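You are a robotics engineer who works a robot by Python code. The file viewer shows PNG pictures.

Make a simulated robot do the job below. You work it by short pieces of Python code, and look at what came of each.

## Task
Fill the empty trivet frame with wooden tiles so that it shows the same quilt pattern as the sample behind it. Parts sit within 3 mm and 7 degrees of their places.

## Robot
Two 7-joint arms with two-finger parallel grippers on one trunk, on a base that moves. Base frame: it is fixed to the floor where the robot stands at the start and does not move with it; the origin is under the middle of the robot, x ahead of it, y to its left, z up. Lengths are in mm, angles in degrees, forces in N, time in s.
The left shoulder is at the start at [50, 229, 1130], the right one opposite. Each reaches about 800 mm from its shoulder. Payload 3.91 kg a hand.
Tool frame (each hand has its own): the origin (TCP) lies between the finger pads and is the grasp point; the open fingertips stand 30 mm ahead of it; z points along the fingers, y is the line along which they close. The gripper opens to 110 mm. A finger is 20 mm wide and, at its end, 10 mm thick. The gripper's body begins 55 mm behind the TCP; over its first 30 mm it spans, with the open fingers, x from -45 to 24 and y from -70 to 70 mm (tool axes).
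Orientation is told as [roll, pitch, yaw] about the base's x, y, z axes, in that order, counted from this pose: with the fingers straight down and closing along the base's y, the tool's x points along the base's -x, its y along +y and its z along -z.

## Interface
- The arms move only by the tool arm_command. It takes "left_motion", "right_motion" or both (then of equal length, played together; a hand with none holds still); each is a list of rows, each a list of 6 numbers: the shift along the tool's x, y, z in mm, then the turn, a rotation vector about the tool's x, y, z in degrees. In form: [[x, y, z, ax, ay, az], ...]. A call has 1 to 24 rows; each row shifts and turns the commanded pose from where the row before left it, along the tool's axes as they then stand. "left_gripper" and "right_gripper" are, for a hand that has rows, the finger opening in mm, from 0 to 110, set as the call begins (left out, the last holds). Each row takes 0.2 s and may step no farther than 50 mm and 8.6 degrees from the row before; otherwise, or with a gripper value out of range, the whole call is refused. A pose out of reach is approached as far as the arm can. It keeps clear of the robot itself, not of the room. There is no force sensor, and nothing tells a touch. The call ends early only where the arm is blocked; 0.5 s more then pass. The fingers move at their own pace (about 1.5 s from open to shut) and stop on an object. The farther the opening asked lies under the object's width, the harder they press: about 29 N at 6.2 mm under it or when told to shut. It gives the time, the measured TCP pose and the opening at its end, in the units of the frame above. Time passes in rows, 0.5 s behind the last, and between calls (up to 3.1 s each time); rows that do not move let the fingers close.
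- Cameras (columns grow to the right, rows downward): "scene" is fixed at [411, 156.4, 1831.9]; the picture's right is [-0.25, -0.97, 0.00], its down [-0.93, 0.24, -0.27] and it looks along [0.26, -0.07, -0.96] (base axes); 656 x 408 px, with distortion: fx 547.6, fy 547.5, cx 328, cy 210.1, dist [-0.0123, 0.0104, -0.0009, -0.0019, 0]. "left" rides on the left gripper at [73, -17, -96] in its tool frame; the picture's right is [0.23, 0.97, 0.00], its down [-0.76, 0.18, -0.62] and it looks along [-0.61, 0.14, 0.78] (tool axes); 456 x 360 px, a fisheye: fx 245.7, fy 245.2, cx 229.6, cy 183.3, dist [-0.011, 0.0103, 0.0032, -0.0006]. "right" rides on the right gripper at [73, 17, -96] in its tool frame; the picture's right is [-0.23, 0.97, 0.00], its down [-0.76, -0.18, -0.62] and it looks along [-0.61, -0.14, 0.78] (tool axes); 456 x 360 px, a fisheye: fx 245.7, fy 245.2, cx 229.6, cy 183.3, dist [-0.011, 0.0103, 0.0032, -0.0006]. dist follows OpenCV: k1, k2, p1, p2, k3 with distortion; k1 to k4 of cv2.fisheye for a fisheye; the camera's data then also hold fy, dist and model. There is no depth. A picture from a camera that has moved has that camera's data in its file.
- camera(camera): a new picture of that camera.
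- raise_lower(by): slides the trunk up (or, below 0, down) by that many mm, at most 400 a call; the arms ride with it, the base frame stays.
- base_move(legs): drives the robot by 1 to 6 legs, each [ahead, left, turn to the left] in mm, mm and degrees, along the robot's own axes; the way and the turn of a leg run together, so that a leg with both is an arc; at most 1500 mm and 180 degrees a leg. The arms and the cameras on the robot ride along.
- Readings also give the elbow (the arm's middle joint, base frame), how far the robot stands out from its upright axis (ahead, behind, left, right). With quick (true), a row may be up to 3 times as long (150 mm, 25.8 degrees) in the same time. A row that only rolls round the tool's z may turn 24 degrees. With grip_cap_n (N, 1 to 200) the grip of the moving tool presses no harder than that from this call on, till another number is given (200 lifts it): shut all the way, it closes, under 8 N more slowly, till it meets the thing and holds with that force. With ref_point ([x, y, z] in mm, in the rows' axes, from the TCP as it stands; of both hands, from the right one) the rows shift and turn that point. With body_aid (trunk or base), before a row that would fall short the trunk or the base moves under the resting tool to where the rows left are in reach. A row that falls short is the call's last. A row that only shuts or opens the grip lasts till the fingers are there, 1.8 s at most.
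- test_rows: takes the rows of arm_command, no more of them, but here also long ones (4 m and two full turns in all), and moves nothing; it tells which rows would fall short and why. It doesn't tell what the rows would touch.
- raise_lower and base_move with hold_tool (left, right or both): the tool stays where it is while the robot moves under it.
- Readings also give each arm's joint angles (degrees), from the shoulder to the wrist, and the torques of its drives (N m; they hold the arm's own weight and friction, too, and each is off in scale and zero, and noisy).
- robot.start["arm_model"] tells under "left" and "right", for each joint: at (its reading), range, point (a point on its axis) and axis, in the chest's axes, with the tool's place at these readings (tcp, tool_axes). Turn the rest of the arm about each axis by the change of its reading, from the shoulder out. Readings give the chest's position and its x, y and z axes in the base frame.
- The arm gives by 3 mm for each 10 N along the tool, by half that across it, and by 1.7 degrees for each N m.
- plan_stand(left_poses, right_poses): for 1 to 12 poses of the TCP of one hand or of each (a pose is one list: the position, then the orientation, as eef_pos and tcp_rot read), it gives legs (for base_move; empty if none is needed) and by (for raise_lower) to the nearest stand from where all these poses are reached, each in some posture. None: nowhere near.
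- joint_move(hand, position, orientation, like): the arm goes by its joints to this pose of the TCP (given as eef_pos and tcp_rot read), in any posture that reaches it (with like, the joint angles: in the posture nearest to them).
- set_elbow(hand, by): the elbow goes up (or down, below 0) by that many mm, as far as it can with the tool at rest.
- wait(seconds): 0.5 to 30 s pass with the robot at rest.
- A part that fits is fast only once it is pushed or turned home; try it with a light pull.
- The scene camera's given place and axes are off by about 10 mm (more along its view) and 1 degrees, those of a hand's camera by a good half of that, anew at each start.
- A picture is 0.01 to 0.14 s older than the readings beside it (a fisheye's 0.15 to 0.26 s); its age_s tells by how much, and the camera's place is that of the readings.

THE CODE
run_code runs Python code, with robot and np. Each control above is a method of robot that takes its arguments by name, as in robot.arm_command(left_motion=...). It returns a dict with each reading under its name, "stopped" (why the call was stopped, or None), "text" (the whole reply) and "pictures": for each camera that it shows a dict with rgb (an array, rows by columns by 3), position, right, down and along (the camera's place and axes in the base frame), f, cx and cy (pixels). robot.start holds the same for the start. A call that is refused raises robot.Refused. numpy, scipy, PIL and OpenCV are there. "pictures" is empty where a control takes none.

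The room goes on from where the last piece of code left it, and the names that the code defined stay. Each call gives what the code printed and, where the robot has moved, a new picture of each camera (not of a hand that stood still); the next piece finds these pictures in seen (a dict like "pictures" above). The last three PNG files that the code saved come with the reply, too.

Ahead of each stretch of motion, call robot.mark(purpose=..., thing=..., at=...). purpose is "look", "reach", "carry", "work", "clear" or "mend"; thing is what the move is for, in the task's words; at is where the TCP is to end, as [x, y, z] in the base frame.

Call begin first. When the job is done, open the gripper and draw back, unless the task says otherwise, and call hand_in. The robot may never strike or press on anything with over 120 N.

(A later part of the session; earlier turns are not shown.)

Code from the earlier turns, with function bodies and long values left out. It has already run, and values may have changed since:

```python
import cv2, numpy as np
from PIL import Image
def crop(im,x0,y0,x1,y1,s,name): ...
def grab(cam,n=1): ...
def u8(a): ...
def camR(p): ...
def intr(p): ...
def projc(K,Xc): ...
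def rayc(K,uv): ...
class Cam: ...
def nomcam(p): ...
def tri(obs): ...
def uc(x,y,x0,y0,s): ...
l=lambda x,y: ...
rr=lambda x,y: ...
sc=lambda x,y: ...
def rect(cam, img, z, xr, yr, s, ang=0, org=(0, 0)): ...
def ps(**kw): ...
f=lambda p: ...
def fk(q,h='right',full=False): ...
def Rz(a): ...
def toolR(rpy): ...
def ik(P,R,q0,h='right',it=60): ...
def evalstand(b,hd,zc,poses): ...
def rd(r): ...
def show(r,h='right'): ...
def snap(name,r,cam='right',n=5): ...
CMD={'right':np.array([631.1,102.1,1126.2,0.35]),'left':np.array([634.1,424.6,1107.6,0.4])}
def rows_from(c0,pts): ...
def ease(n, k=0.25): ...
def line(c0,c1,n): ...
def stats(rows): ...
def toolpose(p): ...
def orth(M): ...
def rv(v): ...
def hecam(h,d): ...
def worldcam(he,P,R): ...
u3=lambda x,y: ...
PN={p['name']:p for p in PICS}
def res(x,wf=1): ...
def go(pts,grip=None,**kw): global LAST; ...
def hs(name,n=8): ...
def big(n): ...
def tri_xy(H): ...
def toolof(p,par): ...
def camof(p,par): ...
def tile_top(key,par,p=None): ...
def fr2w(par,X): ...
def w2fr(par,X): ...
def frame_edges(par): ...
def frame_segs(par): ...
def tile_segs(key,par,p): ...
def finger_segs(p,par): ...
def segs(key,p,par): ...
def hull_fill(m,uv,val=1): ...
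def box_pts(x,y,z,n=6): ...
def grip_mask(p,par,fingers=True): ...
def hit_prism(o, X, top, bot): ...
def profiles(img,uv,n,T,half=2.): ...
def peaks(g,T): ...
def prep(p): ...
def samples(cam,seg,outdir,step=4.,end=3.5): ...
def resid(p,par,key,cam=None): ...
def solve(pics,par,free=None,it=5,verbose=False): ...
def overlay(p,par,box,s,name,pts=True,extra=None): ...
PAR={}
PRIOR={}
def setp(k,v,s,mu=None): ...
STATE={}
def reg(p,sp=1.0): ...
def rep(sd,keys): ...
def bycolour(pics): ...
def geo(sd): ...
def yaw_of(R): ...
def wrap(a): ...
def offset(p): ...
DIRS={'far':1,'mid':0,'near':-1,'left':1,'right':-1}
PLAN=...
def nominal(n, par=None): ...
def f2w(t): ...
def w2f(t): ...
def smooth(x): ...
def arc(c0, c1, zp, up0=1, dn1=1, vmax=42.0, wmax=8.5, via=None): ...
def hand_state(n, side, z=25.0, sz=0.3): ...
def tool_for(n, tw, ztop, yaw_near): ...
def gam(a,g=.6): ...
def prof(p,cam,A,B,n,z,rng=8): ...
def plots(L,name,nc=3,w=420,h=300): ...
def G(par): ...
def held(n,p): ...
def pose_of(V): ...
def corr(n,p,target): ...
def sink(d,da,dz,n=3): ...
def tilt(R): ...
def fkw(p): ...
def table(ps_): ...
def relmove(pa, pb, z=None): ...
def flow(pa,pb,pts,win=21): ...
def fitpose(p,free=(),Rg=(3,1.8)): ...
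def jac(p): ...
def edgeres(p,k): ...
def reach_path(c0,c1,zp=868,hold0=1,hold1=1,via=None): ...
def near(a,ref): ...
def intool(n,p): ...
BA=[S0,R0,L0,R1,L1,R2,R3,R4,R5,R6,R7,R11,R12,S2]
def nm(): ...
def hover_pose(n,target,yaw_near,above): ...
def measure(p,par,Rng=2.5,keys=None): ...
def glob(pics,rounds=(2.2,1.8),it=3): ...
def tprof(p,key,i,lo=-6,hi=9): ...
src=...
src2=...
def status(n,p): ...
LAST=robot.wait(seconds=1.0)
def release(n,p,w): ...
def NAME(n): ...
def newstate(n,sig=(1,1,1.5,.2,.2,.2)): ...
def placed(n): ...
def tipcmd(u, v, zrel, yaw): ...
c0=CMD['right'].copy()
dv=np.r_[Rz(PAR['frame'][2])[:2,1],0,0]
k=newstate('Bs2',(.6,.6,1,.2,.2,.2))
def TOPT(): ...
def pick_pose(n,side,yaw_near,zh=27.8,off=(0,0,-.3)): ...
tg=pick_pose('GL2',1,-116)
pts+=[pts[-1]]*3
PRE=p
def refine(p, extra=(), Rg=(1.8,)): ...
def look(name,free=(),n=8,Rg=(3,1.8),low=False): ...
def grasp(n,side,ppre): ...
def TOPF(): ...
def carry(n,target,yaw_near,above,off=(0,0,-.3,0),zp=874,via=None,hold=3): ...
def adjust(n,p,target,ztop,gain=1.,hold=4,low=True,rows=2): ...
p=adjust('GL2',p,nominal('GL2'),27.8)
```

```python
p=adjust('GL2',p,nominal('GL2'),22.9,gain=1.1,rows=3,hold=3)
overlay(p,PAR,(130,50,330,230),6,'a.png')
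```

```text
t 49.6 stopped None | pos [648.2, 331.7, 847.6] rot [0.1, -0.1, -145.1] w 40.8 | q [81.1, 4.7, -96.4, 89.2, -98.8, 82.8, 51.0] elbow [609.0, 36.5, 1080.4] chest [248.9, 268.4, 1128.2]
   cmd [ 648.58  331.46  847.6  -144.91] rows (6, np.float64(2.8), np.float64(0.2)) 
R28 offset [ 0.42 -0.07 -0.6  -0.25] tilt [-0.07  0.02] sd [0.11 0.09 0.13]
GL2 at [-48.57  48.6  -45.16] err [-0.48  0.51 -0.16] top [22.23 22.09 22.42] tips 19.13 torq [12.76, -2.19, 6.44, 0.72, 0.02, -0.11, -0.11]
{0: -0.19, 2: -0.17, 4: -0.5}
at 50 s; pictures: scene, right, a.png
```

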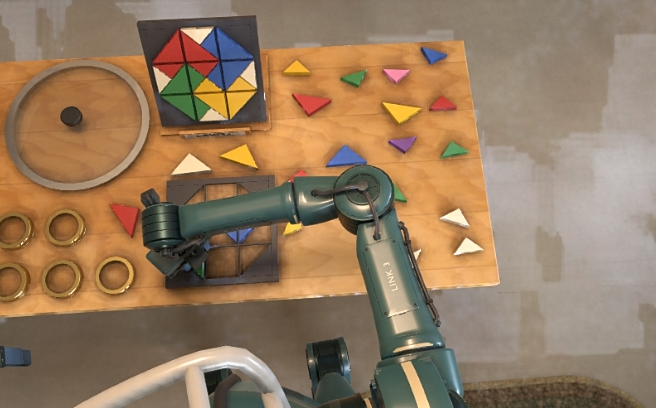

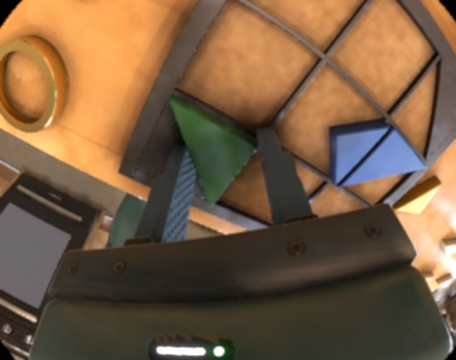

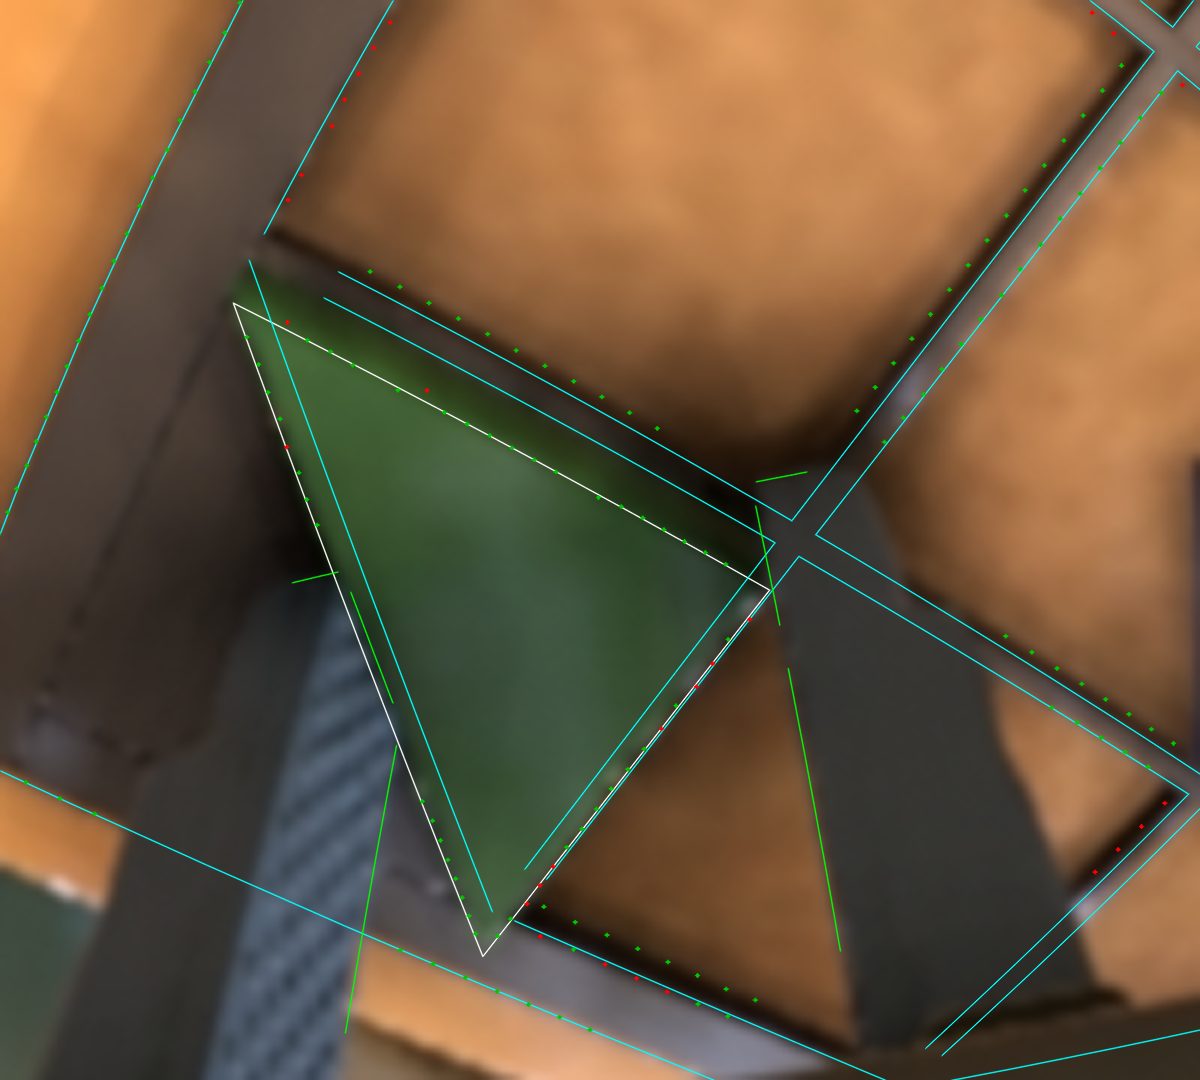

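```python
def release(n,p,w,guess=None):
    cur,top,tip=status(n,p); key=n+'@frame'
    setp(key,np.r_[f2w(cur if guess is None else guess),22.45-G(PAR)['hf']-G(PAR)['th'],0,0],[1.5,1.5,2,.25,.25,.25]); STATE[n]=key
    robot.mark(purpose='clear',thing=NAME(n),at=[float(x) for x in CMD['right'][:3]+[0,0,20]])
    go([CMD['right']],grip=w)
    q=look(nm(),free=[key],Rg=(3.5,2.2,1.8)); placed(n); print(edgeres(q,key) if key in q['meas'] else 'unseen'); return q
def finger_foot(c,w):
    R=toolR([0,0,c[3]]); return [np.array([[x,s*y,0] for x,y in ((-10,w/2),(10,w/2),(10,w/2+10),(-10,w/2+10))])@R.T+c[:3] for s in (-1,1)]
def polydist(A,B):
    A=np.float32(A[:,:2]);B=np.float32(B[:,:2])
    if cv2.intersectConvexConvex(A,B)[0]>0: return -1
    return min([-cv2.pointPolygonTest(B,tuple(map(float,a)),True) for a in A]+[-cv2.pointPolygonTest(A,tuple(map(float,b)),True) for b in B])
def clearance(n,c,w):
    obs={k:tile_top(v,PAR)[0] for k,v in STATE.items() if k!=n and '@hand' not in v}; obs['frame']=fr2w(PAR,[[105,105,0],[105,-105,0],[-105,-105,0],[-105,105,0]])
    d={k:min(polydist(f,o) for f in finger_foot(c,w)) for k,o in obs.items()}; k=min(d,key=d.get); return k,round(d[k],1)
def reach(n,side,yaw_near,w,zh=28.2,off=(0,0,-.8),zp=872,via=None,dry=False):
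    tg=pick_pose(n,side,yaw_near,zh,off); cl=clearance(n,tg,w); print(tg.round(1),cl); assert cl[1]>2.5
    pts=arc(CMD['right'],tg,zp,up0=1,dn1=2,via=via); pts+=[pts[-1]]*max(0,min(3,24-len(pts)))
    tr=robot.test_rows(right_motion=rows_from(CMD['right'],pts))['text']; print(len(pts),tr); assert tr.startswith('every')
    if dry: return
    robot.mark(purpose='reach',thing=NAME(n),at=[float(x) for x in tg[:3]])
    go(pts,grip=w); p=look(nm(),free=[STATE[n]]); print(intool(n,p).round(2)); return p
q=release('GL2',p,44.5)
PRE=reach('Ys2',1,-215,None or 44.5,off=(0,0,-.5),dry=True)
```

```text
GL2 at [-48.57  48.6  -45.16] err [-0.48  0.51 -0.16] top [22.23 22.09 22.42] tips 19.13 torq [12.76, -2.19, 6.44, 0.72, 0.02, -0.11, -0.11]
t 50.2 stopped None | pos [648.2, 331.7, 847.6] rot [0.1, -0.1, -145.1] w 45.1 | q [81.1, 4.7, -96.4, 89.2, -98.8, 82.8, 51.0] elbow [608.7, 33.4, 1077.4] chest [248.9, 268.4, 1128.3]
   cmd [ 648.58  331.46  847.6  -144.91] rows (1, np.float64(0.0), np.float64(0.0)) 
R29 offset [ 0.44 -0.08 -0.61 -0.24] tilt [-0.07  0.01] sd [0.11 0.09 0.13]
GL2@frame [648.52, 330.82, -55.05, 0.81, -0.01, -0.01] +- [0.22, 0.17, 0.29, 0.24, 0.24, 0.25]
  placed GL2 err [-0.09  0.41 -0.08] tops [22.46 22.44 22.46]
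{0: -0.0, 2: -0.03, 4: 0.02}
[ 664.1  136.1  840.  -214.8] ('frame', 2.1)
Traceback (most recent call last):
  File "code51", line 24, in <module>
    PRE=reach('Ys2',1,-215,None or 44.5,off=(0,0,-.5),dry=True)
  File "code51", line 17, in reach
    tg=pick_pose(n,side,yaw_near,zh,off); cl=clearance(n,tg,w); print(tg.round(1),cl); assert cl[1]>2.5
                                                                                              ^^^^^^^^^
AssertionError
at 50 s; pictures: scene, right
```

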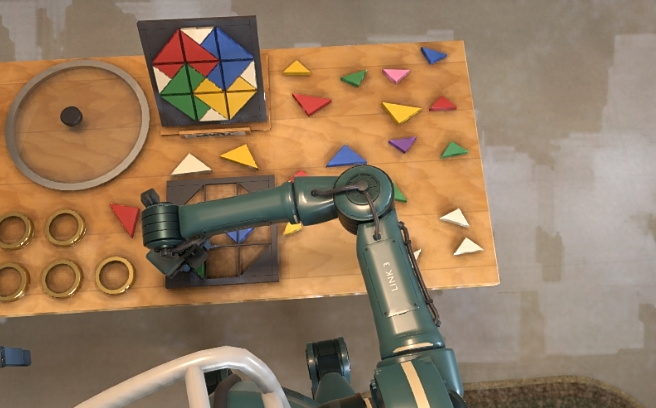

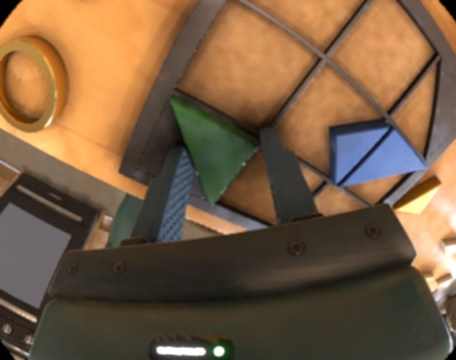

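```python
PRE=reach('Ys2',1,-215,44.5,off=(0.7,1.0,-.5))
print(edgeres(PRE,STATE['Ys2']),PRE['r']['right_joint torques'])
overlay(PRE,PAR,(60,0,420,240),3.3,'a.png')
```

```text
[ 663.4  135.1  840.  -214.8] ('frame', 3.2)
17 every row is in reach
t 53.7 stopped None | pos [663.0, 134.9, 840.1] rot [-0.1, -0.1, 145.3] w 45.1 | q [78.2, 39.4, -94.6, 108.8, -102.7, 81.5, 105.9] elbow [548.0, -138.5, 1074.5] chest [249.4, 269.1, 1131.5]
   cmd [ 663.4   135.13  840.02 -214.77] rows (17, np.float64(21.7), np.float64(7.7)) 
R30 offset [ 0.39 -1.89 -0.98  0.05] tilt [0.09 0.1 ] sd [0.09 0.11 0.15]
Ys2@table [664.34, 136.45, -124.76] +- [0.04, 0.03, 0.1]
[[ -1.32  11.34  27.72]
 [ 27.25 -17.2   27.66]
 [-29.85 -17.23  27.79]]
{0: -1.02, 1: -0.39, 2: -0.65, 4: -0.11} [11.84, -1.61, 6.14, 1.03, 0.03, -0.08, -0.12]
at 54 s; pictures: scene, right, a.png
```

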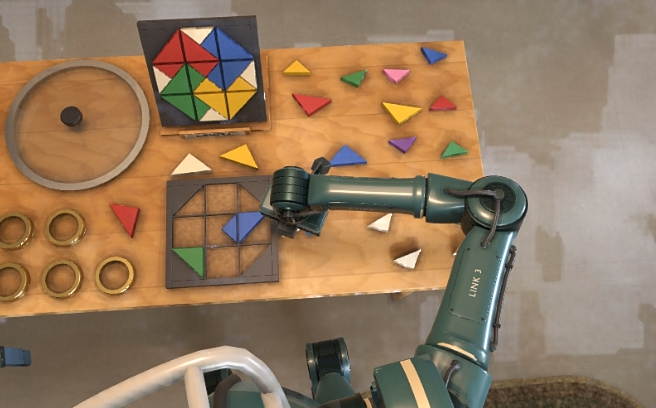

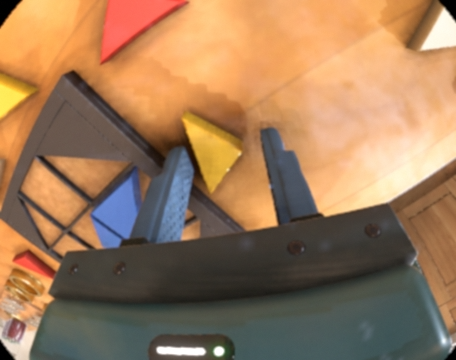

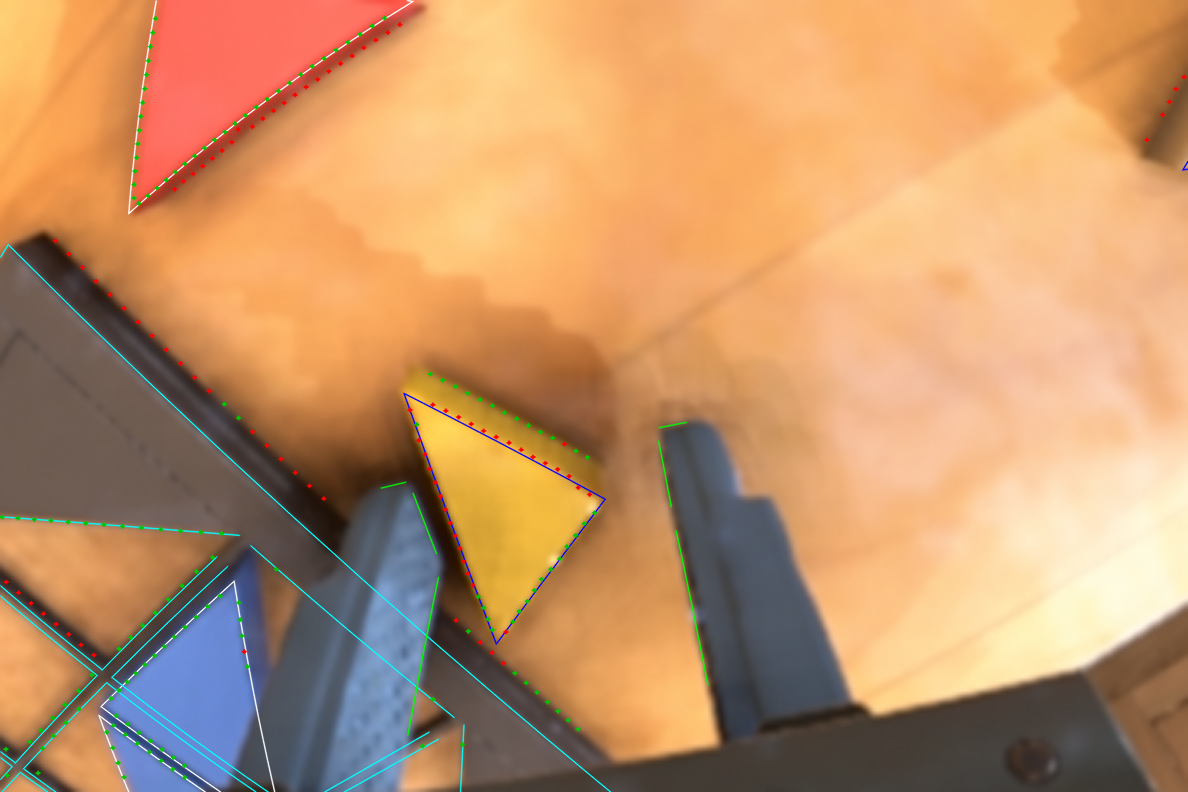

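```python
src2=src2.replace("edge(key,2*i,s,u,nn,ok,'shade',.4,2.5","edge(key,2*i,s,u,nn,ok,'shade',.4+.4*(key[0] in 'CY'),2.5"); exec(src2)
def carry(n,target,yaw_near,above,off=(0,0,-.5,0),zp=877,via=None,hold=3,yaw_via=None):
    tg=tool_for(n,f2w(target),TOPF()+above,yaw_near)-np.array(off)
    pts=arc(CMD['right'],tg,max(zp,tg[2]+9),dn1=2,via=via); pts+=[pts[-1]]*hold
    robot.mark(purpose='carry',thing=NAME(n),at=[float(x) for x in tg[:3]-[0,0,above-3]])
    tr=robot.test_rows(right_motion=rows_from(CMD['right'],pts[:len(pts)-hold][-24:]))['text']; print(len(pts),tr); assert tr.startswith('every')
    if len(pts)-hold>24: go(pts[:len(pts)-24]); pts=pts[-24:]
    go(pts[:24]); p=look(nm(),low=True); status(n,p); print(edgeres(p,STATE[n]),PAR[STATE[n]].round(2).tolist()); return p
p=grasp('Ys2',1,PRE)
p=carry('Ys2',nominal('Ys2'),-100,16,off=(0,.3,-.5,0))
placed('Bs2');placed('BL2');placed('GL2')
overlay(p,PAR,(90,20,390,240),4,'a.png')
```

```text
t 55.3 stopped None | pos [663.0, 135.1, 840.3] rot [-0.2, 0.0, 145.3] w 28.3 | q [78.2, 39.4, -94.6, 108.9, -102.7, 81.5, 105.9] elbow [548.0, -138.5, 1074.5] chest [249.4, 269.1, 1131.5]
   cmd [ 663.4   135.13  840.02 -214.77] rows (1, np.float64(0.0), np.float64(0.0)) 
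R31 offset [ 0.22 -1.91 -0.72  0.05] tilt [ 0.07 -0.03] sd [0.09 0.15 0.18]
  in hand [-0.79  0.12 27.98] {1: -0.34, 2: -0.21, 4: -0.56}
22 every row is in reach
t 59.8 stopped None | pos [671.7, 277.5, 865.3] rot [0.1, 0.0, -100.1] w 28.3 | q [83.6, 13.9, -96.3, 93.7, -96.8, 82.6, 1.0] elbow [605.8, -15.4, 1094.3] chest [249.2, 269.2, 1131.9]
   cmd [672.7  277.82 864.8  -99.96] rows (22, np.float64(18.5), np.float64(8.2)) 
R32 offset [-0.55  0.04  0.25 -0.08] tilt [ 0.07 -0.11] sd [0.1  0.09 0.1 ]
Ys2 at [-1.568e+01 -9.500e-01 -1.000e-02] err [-0.55 -0.95 -0.01] top [39.3  39.29 39.22] tips 37.18 torq [13.22, -1.46, 6.59, 0.45, 0.04, -0.09, -0.12]
{0: 0.38, 2: 0.06, 4: -0.16} [-1.44, -0.0, 27.89, 90.06, 0.0, -0.02]
  placed Bs2 err [-0.84 -0.39  0.06] tops [22.25 22.19 22.19]
  placed BL2 err [-0.4   0.4   0.12] tops [22.18 21.85 22.27]
  placed GL2 err [ 0.02  0.45 -0.09] tops [22.51 22.5  22.52]
at 60 s; pictures: scene, right, a.png
```

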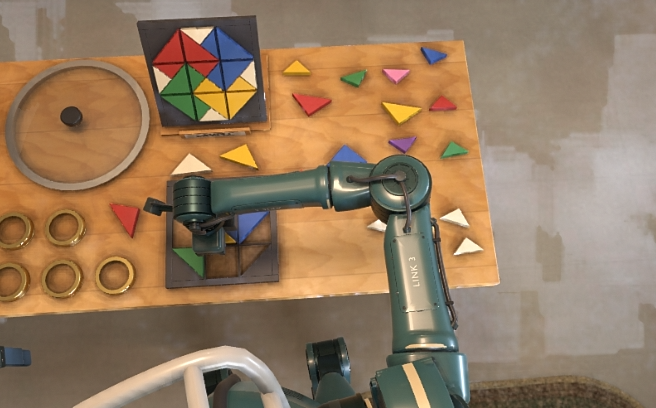

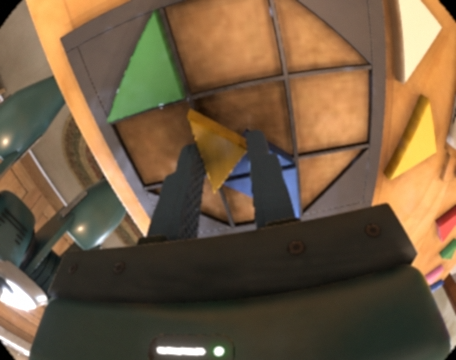

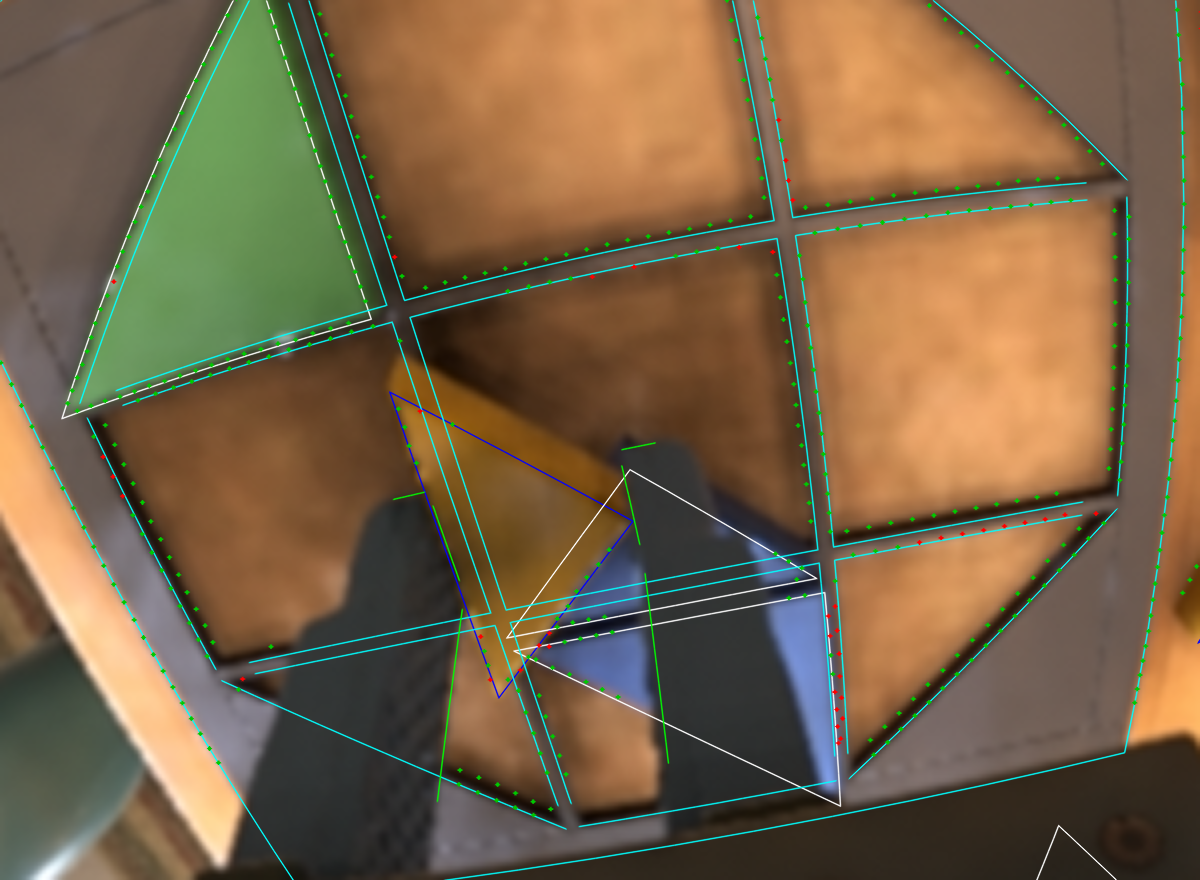

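```python
src=src.replace("return e+top*(tb[3+bi]","return e+(par[key][6] if len(par[key])>6 else 0)+top*(tb[3+bi]"); exec(src)
src2=src2.replace("if sm and not (p.get('low') and '@hand' in key): s,X,u,nn=sm; edge(key,2*i+1,s,u,nn,okay(X,u,nn,key,(-1.5,0,2.5)),'foot',.3,min(2.2,wm/2),2.5)",
"""if sm:
                        s,X,u,nn=sm; ok=okay(X,u,nn,key,(-1.5,0,2.5))
                        if '@hand' in key:
                            g=G(par); ok&=w2fr(par,X)[:,2]>g['hr']+1
                            for o in (0,1.5,3):
                                F=np.abs(w2fr(par,cam.onz(u+o*nn,g['zt']+g['hr']))[:,:2]); mx=F.max(1)
                                ok&=~((mx<106)&((mx>92.5)|(F.sum(1)>125)|(np.abs(F-31.5).min(1)<2)))
                        edge(key,2*i+1,s,u,nn,ok,'foot',.3,min(2.2,wm/2),2.5)"""); exec(src2)
def grasp(n,side,ppre):
    V=intool(n,ppre); z0=V[:,2].mean(); x0=V[0,0]
    r=go([CMD['right']],grip=0,grip_cap_n=8); w=r['right_grip_width']
    assert (40<w<42) if big(n) else (27.5<w<29.5), 'width %s'%w
    k=n+'@table2'; setp(k,PAR[STATE[n]].copy(),[1.5,1.5,2]); STATE[n]=k
    P,R=toolof(ppre,PAR); PAR[k][:2]=(P+R@[x0,-.3,z0])[:2]; PAR[k][2]=yaw_of(R)+90*side; PRIOR[k]=(PAR[k].copy(),np.array([1,1,1.]))
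    p=look(nm(),Rg=(2.2,1.8)); V=intool(n,p); m=(V[1]+V[2])/2; c=(m+V[0])/2; print('  in hand',c.round(2),edgeres(p,k))
    key=n+'@hand'; STATE[n]=key
    setp(key,[c[0],-.28,c[2],90*side,0,0,0],[.3,.14,.25,.25,.25,.25,.3]); return p
setp('Ys2@hand',[-.79,-.28,27.98,90,0,0,0],[.3,.14,.25,.25,.25,.25,.3])
refine(p,Rg=(1.8,1.8)); status('Ys2',p); print(edgeres(p,'Ys2@hand'),PAR['Ys2@hand'].round(2).tolist())
def margins(n,pose):
    # gaps (mm) from the tile at this frame pose to the pocket's walls and to the tiles in the pocket
    H=81.96 if big(n) else 57.1; V=tri_xy(H)@Rz(pose[2])[:2,:2].T+pose[:2]; r_,c_,a=PLAN[n]; c=np.array([DIRS[r_],DIRS[c_]])*63.; D=V-c
    out={'far':30-D[:,0].max(),'near':30+D[:,0].min(),'left':30-D[:,1].max(),'right':30+D[:,1].min()}
    if abs(c[0]*c[1])>1: out['diag']=-(D@np.sign(c)).max()/2**.5
    for m,k in STATE.items():
        if m!=n and '@frame' in k and PLAN[m][:2]==PLAN[n][:2]:
            W=w2fr(PAR,tile_top(k,PAR)[0])[:,:2]; best=-99
            for A,B in ((V,W),(W,V)):
                for i in range(3):
                    e=A[(i+1)%3]-A[i]; nn=np.array([e[1],-e[0]])/np.linalg.norm(e); best=max(best,((B-A[i])@nn).min())
            out[m]=best
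    return {k:round(float(v),2) for k,v in out.items() if v<6}
print(margins('Ys2',nominal('Ys2')+[.15,.2,0]))
overlay(p,PAR,(170,90,290,210),8,'a.png')
```

```text
Ys2 at [-15.75  -0.53  -0.06] err [-0.62 -0.53 -0.06] top [39.26 39.22 39.14] tips 37.18 torq [13.22, -1.46, 6.59, 0.45, 0.04, -0.09, -0.12]
{0: 1.56, 1: -0.65, 2: 0.34, 4: -0.35} [-1.03, -0.09, 27.96, 90.01, -0.07, -0.01, 0.34]
{'near': 0.75, 'left': 1.25, 'right': 1.65, 'Bs2': 0.91}
at 60 s; pictures: a.png
```

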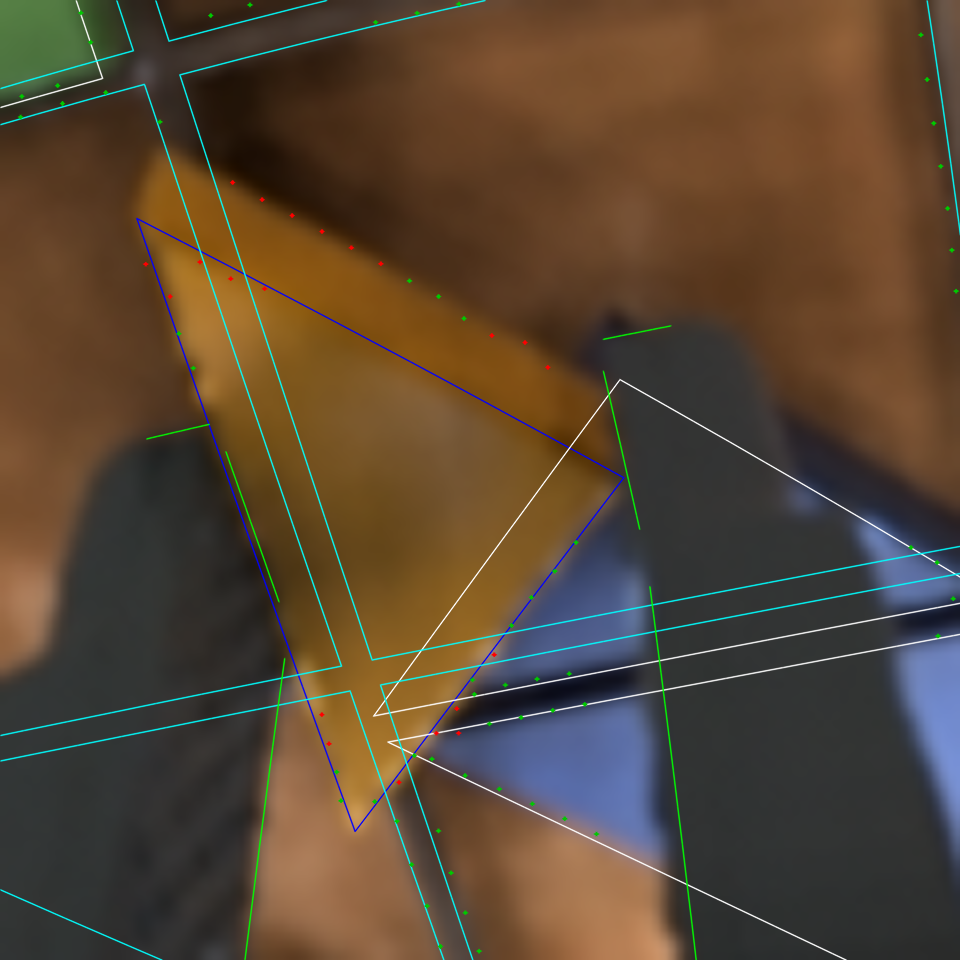

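```python
def side_by(ps_,box,s,name,g=.7):
    x0,y0,x1,y1=box; Image.fromarray(np.hstack([cv2.resize(gam(q['avg'][y0:y1,x0:x1],g),None,fx=s,fy=s,interpolation=cv2.INTER_CUBIC) for q in ps_])).save(name)
def lower(n,p,target,tips=24.3,zoff=-.4,hold=3):
    d,da,zt_,cur=corr(n,p,target); P,R=toolof(p,PAR); tip=w2fr(PAR,P+30*R[:,2])[0,2]
    dz=tips-tip+(offset(p)[2]-zoff)*.7
    pts=sink(d,da,dz,4); pts+=[pts[-1]]*hold
    go(pts); q=look(nm(),low=True); cur,_,_=status(n,q); print(edgeres(q,STATE[n]),margins(n,cur)); return q
H=p
p=lower('Ys2',H,nominal('Ys2')+[.15,.2,0])
side_by([PN['R31'],H,p],(180,100,265,200),5.5,'a.png')
```

```text
t 61.3 stopped None | pos [672.7, 278.8, 852.0] rot [0.2, 0.0, -100.2] w 28.3 | q [82.4, 13.5, -97.2, 92.6, -98.0, 81.4, 0.6] elbow [606.3, -13.2, 1090.0] chest [249.1, 269.2, 1131.9]
   cmd [673.59 278.41 852.38 -99.9 ] rows (7, np.float64(5.0), np.float64(0.0)) 
R33 offset [-0.21 -0.12 -0.74 -0.19] tilt [ 0.07 -0.15] sd [0.08 0.08 0.09]
Ys2 at [-14.57  -0.11  -0.1 ] err [ 0.55 -0.11 -0.1 ] top [25.93 25.86 25.8 ] tips 23.76 torq [13.0, -2.16, 5.95, 0.74, 0.08, -0.14, -0.12]
{0: 0.98, 2: 0.07, 4: -0.16} {'near': 1.1, 'left': 1.54, 'right': 1.36, 'Bs2': 0.39}
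at 61 s; pictures: scene, right, a.png
```

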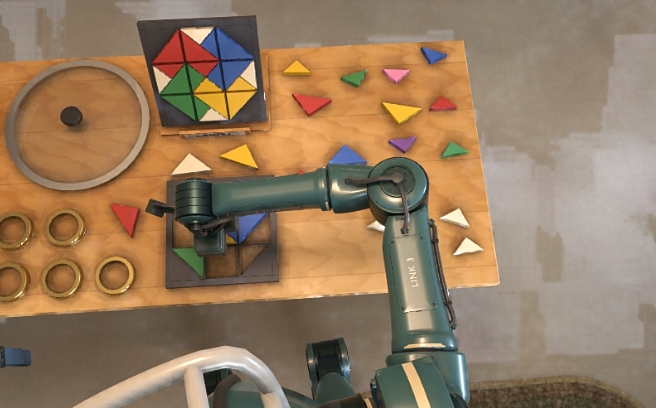

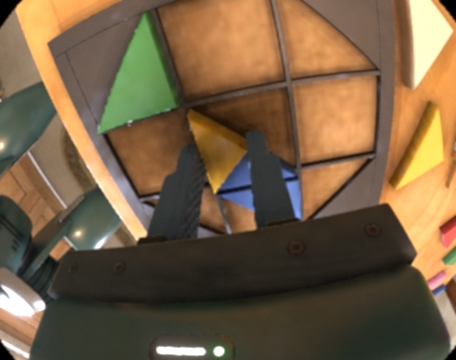

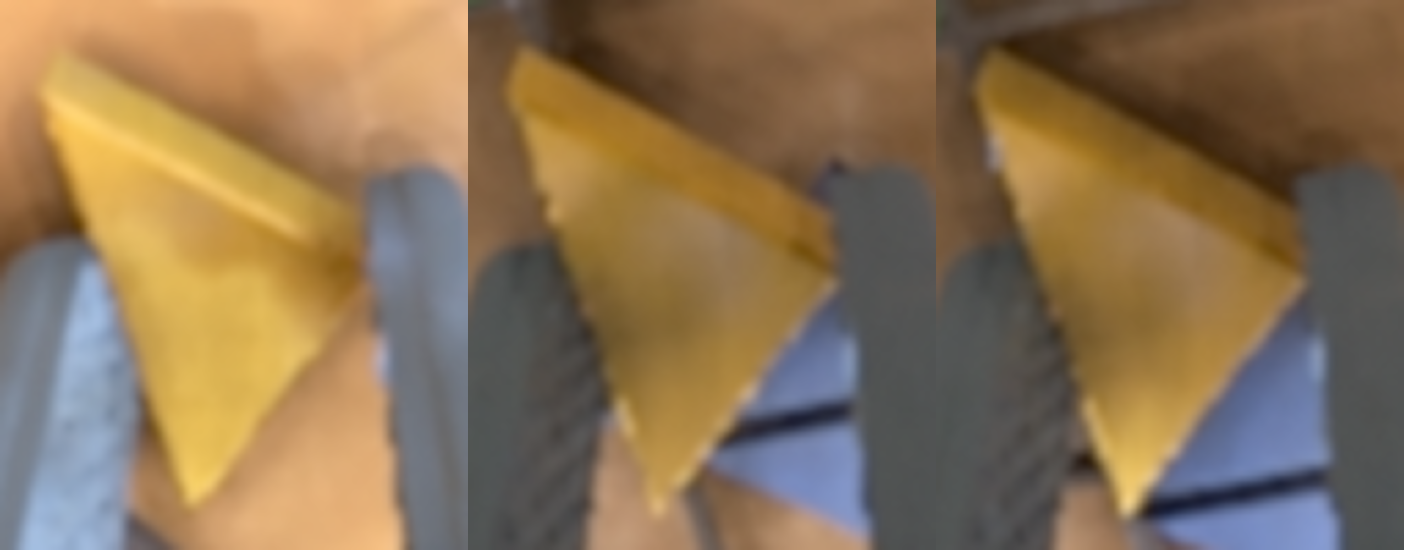

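```python
for m in ('Bs2',): newstate(m,(.4,.4,.8,.15,.15,.15))
q=release('Ys2',p,32); placed('Bs2'); print(q['r']['right_joint torques'],margins('Ys2',w2f(PAR['Ys2@frame'])))
overlay(q,PAR,(150,70,320,230),6,'a.png'); side_by([p,q],(170,90,300,220),5,'b.png')
```

```text
Ys2 at [-14.57  -0.11  -0.1 ] err [ 0.55 -0.11 -0.1 ] top [25.93 25.86 25.8 ] tips 23.76 torq [13.0, -2.16, 5.95, 0.74, 0.08, -0.14, -0.12]
t 61.9 stopped None | pos [672.6, 278.8, 852.0] rot [0.2, 0.0, -100.1] w 32.0 | q [82.4, 13.5, -97.2, 92.7, -98.1, 81.4, 0.6] elbow [606.3, -13.2, 1090.0] chest [249.1, 269.2, 1131.9]
   cmd [673.59 278.41 852.38 -99.9 ] rows (1, np.float64(0.0), np.float64(0.0)) 
R34 offset [-0.32 -0.1  -0.73 -0.15] tilt [ 0.02 -0.18] sd [0.08 0.08 0.09]
Ys2@frame [673.86, 277.21, -10.15, 0.77, -0.0, -0.01] +- [0.14, 0.22, 0.38, 0.24, 0.24, 0.25]
  placed Ys2 err [ 1.18  0.08 -0.18] tops [22.42 22.41 22.41]
{0: 0.09, 2: 0.16, 4: 0.07}
  placed Bs2 err [-0.7  -0.25  0.41] tops [22.24 22.17 22.18]
[13.04, -2.01, 6.38, 0.49, 0.04, -0.13, -0.17] {'near': 1.69, 'left': 1.32, 'right': 1.58, 'Bs2': 0.01}
at 62 s; pictures: scene, right, a.png, b.png
```

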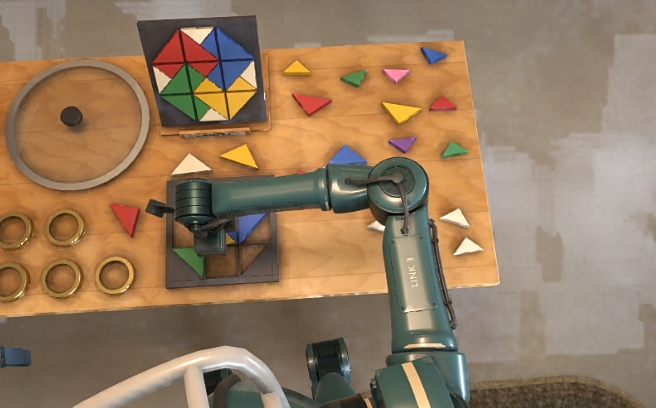

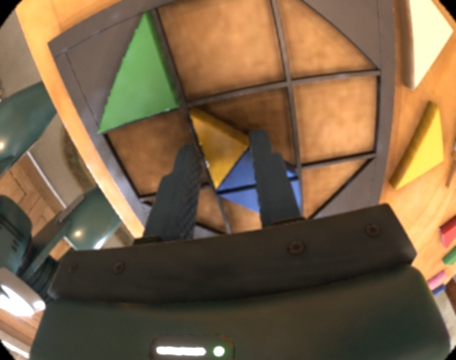

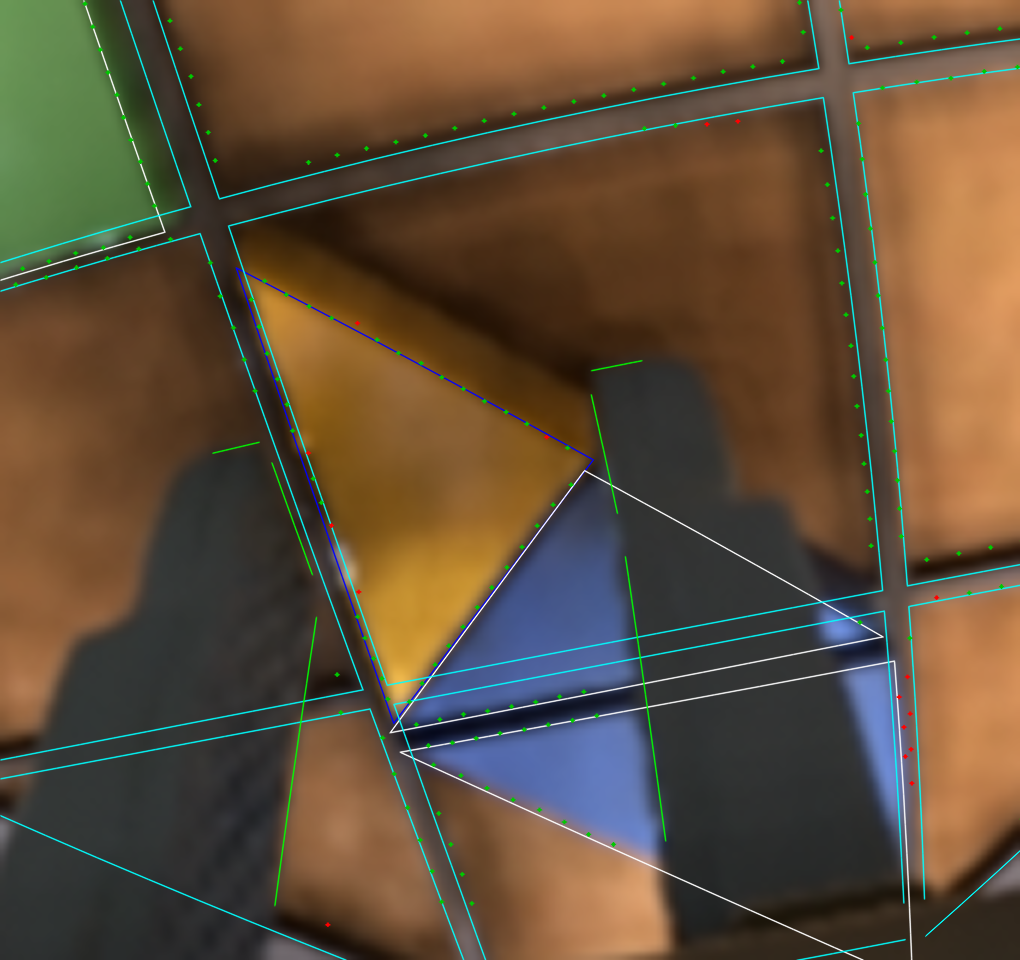

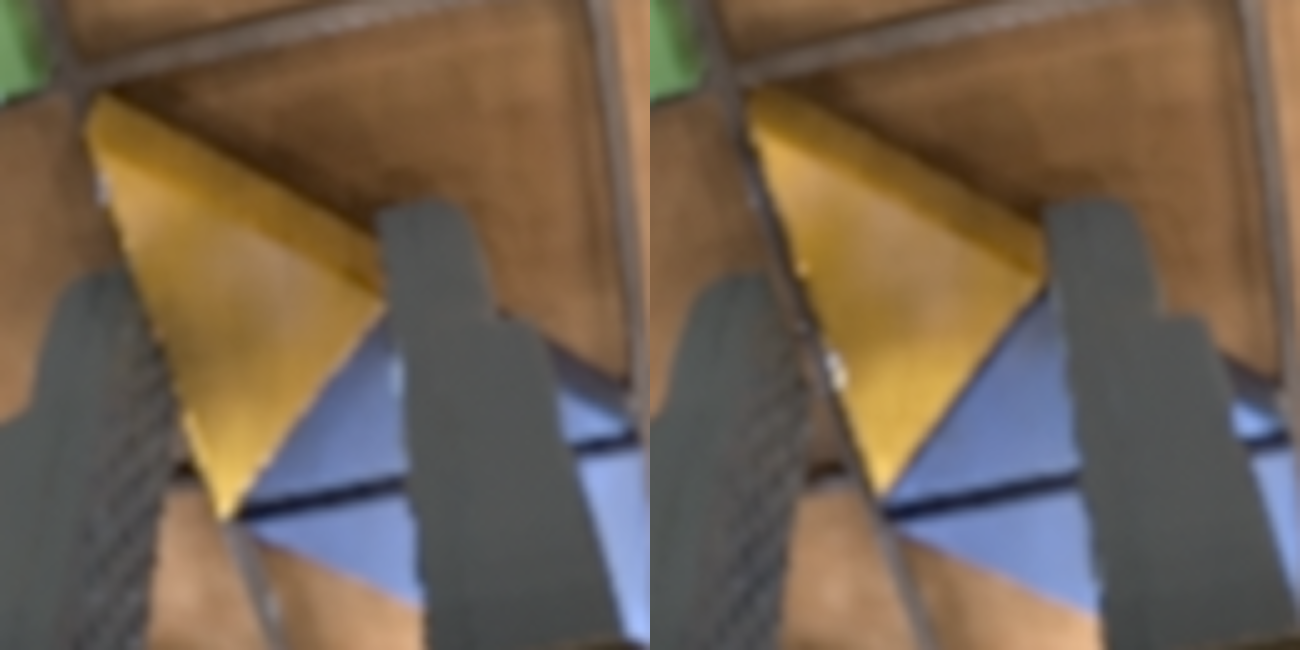

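```python
c=CMD['right']; go([c+[0,0,5,0],c+[0,0,15,0]])
def reach(n,side,yaw_near,w,zh=28.2,off=(0,0,-.8),zp=875,via=None,dry=False,up0=0):
    tg=pick_pose(n,side,yaw_near,zh,off); cl=clearance(n,tg,w); print(tg.round(1),cl); assert cl[1]>2.5
    pts=arc(CMD['right'],tg,zp,up0=up0,dn1=2,via=via); assert len(pts)<=24,len(pts); pts+=[pts[-1]]*max(0,min(3,24-len(pts)))
    tr=robot.test_rows(right_motion=rows_from(CMD['right'],pts))['text']; print(len(pts),tr); assert tr.startswith('every')
    if dry: return
    robot.mark(purpose='reach',thing=NAME(n),at=[float(x) for x in tg[:3]])
    go(pts,grip=w,grip_cap_n=200); p=look(nm(),free=[STATE[n]]); print(intool(n,p).round(2),edgeres(p,STATE[n])); return p
PRE=reach('Gs2',1,-90,40,off=(0,0,-1.0))
S3=snap('S3',LAST,'scene',4); reg(S3)
overlay(PRE,PAR,(60,0,420,240),3.3,'a.png'); crop(u8(S3['avg']),160,170,285,292,8,'b.png')
```

```text
t 62.7 stopped None | pos [672.9, 278.8, 867.2] rot [0.2, 0.1, -100.1] w 32.0 | q [83.7, 13.6, -96.2, 93.2, -96.8, 82.7, 0.7] elbow [604.4, -13.1, 1097.3] chest [249.2, 269.2, 1131.9]
   cmd [673.59 278.41 867.38 -99.9 ] rows (2, np.float64(10.0), np.float64(0.0)) 
[ 746.6 -208.5  840.5  -91.8] ('Purple', 55.4)
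19 every row is in reach
t 66.6 stopped None | pos [744.9, -208.2, 838.9] rot [0.1, 0.3, -92.1] w 40.1 | q [82.5, 64.0, -97.8, 71.4, -88.3, 75.1, -80.3] elbow [452.4, -230.6, 1106.0] chest [248.6, 268.8, 1128.8]
   cmd [ 746.65 -208.5   840.52  -91.79] rows (19, np.float64(40.8), np.float64(0.7)) 
R35 offset [-1.94 -0.44 -1.38 -0.32] tilt [ 0.35 -0.14] sd [0.12 0.16 0.14]
Gs2@table [746.25, -208.49, -1.84] +- [0.06, 0.1, 0.21]
[[  0.41  15.73  27.86]
 [ 28.82 -12.95  27.97]
 [-28.28 -12.69  27.62]] {0: 0.06, 1: -0.34, 2: -0.15, 4: -0.06}
at 67 s; pictures: scene, right, a.png, b.png
```

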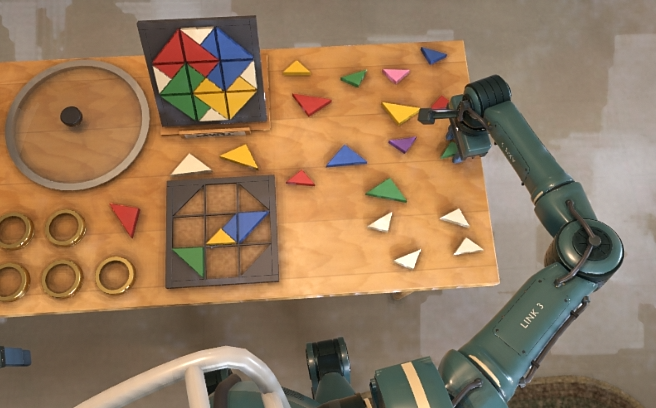

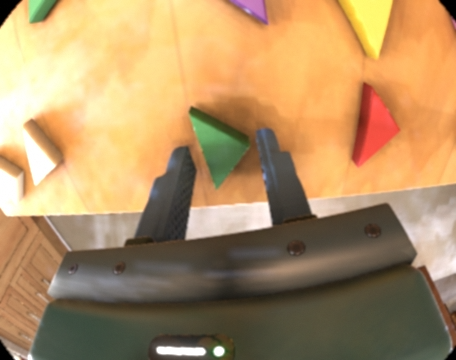

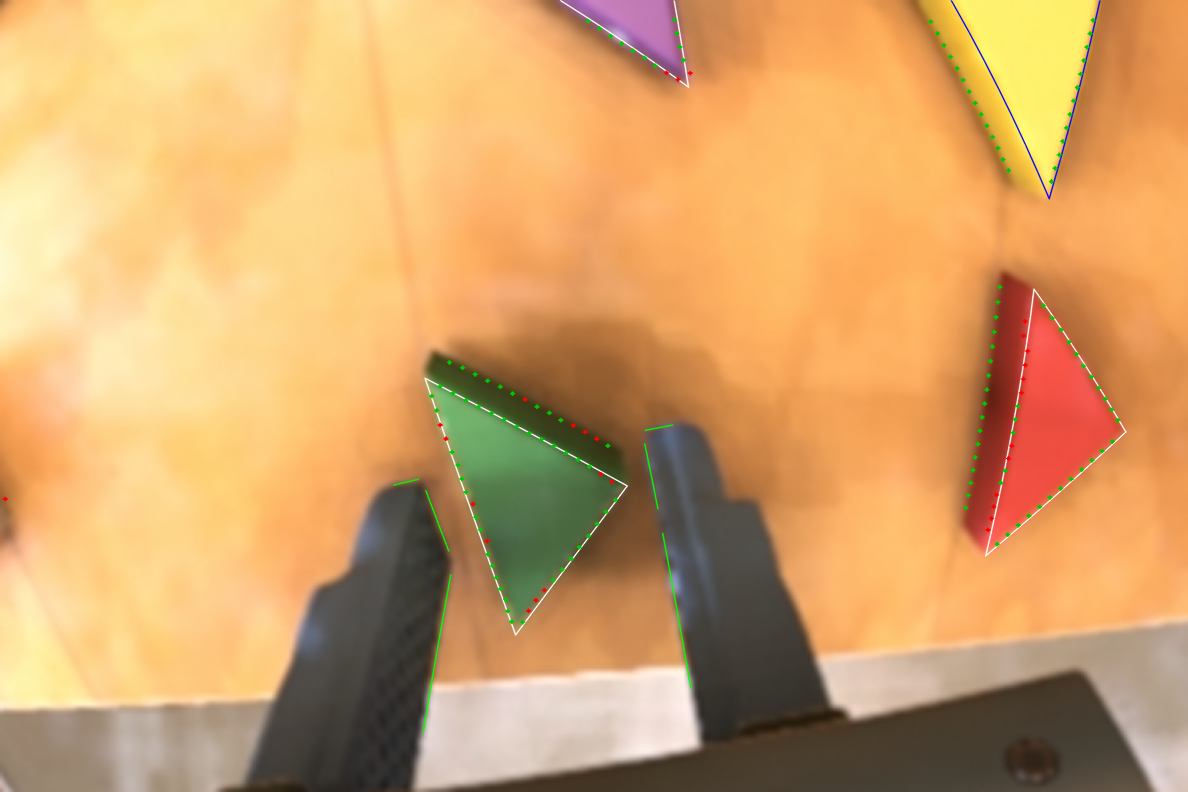

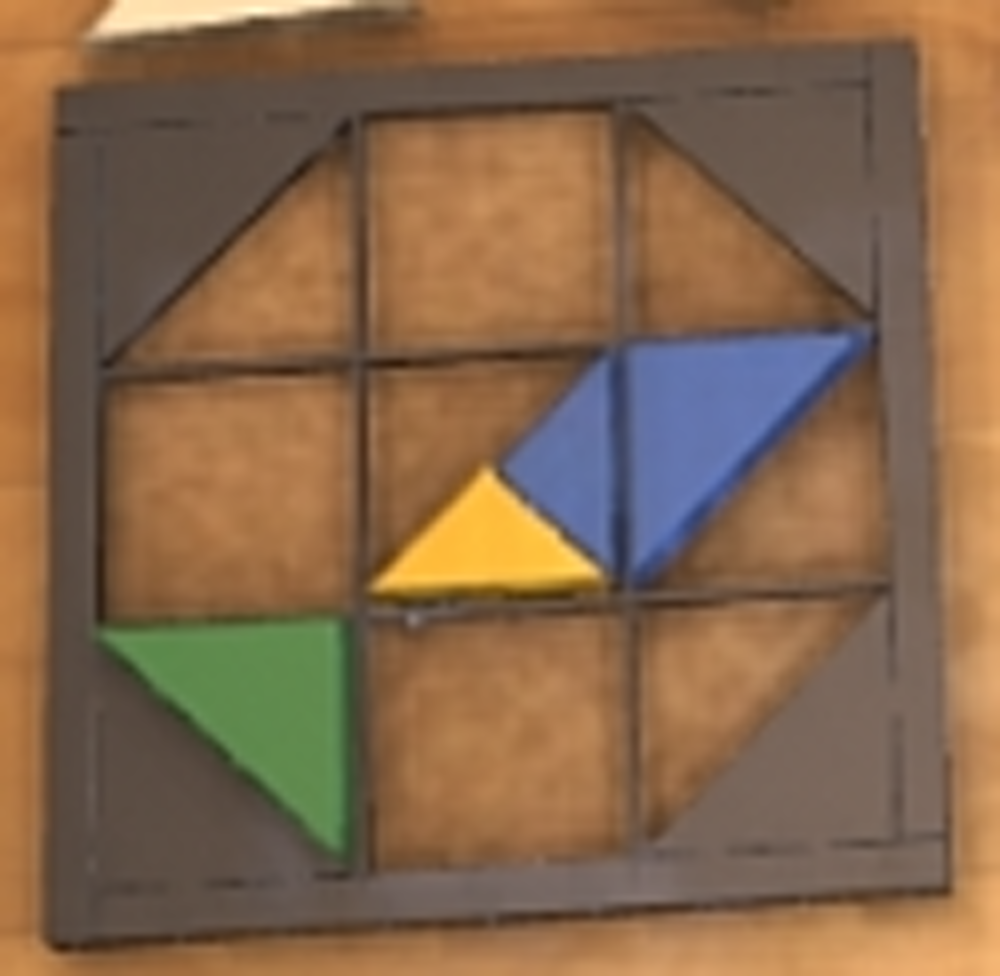

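```python
p=grasp('Gs2',1,PRE)
TG=nominal('Gs2')+[.5,.15,0]; print(margins('Gs2',TG))
H=carry('Gs2',TG,-190,16,off=(.3,-.3,-.3,0))
for m in ('Bs2','Ys2'): placed(m)
print(margins('Gs2',TG))
overlay(H,PAR,(90,20,390,240),4,'a.png')
```

```text
t 67.8 stopped None | pos [744.9, -208.2, 839.1] rot [0.1, 0.3, -92.1] w 28.5 | q [82.5, 64.1, -97.8, 71.4, -88.3, 75.1, -80.2] elbow [452.4, -230.6, 1106.0] chest [248.6, 268.8, 1128.8]
   cmd [ 746.65 -208.5   840.52  -91.79] rows (1, np.float64(0.0), np.float64(0.0)) 
R36 offset [-1.81 -0.38 -1.12 -0.35] tilt [ 0.34 -0.16] sd [0.15 0.15 0.13]
  in hand [ 0.41 -0.37 28.08] {0: 0.12, 1: -0.61, 2: -0.13, 4: -0.09}
{'far': 0.95, 'near': 1.95, 'left': 0.45, 'Ys2': 0.67, 'Bs2': 2.41}
20 every row is in reach
t 71.9 stopped None | pos [689.7, 289.1, 863.4] rot [0.1, -0.2, 169.7] w 28.5 | q [82.3, 10.9, -94.9, 87.3, -97.1, 83.3, 87.6] elbow [608.0, 3.5, 1091.2] chest [248.8, 268.2, 1134.0]
   cmd [ 689.96  289.77  864.7  -189.96] rows (20, np.float64(41.5), np.float64(8.1)) 
R37 offset [ 1.07 -1.43 -1.11 -0.22] tilt [0.02 0.21] sd [0.1  0.09 0.09]
Gs2 at [  1.34  14.04 -90.22] err [ 1.34 -1.09 -0.22] top [37.55 37.39 37.62] tips 35.72 torq [13.94, -2.4, 6.39, 0.35, 0.05, -0.07, -0.16]
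{1: -1.23, 2: 0.23, 4: -0.18} [0.46, -0.06, 28.18, 90.0, -0.07, -0.02, 0.35]
  placed Bs2 err [-0.61 -0.5   0.19] tops [22.18 22.09 22.13]
  placed Ys2 err [ 1.22  0.04 -0.26] tops [22.32 22.3  22.31]
{'far': 0.95, 'near': 1.95, 'left': 0.45, 'Ys2': 0.64, 'Bs2': 2.48}
at 72 s; pictures: scene, right, a.png
```

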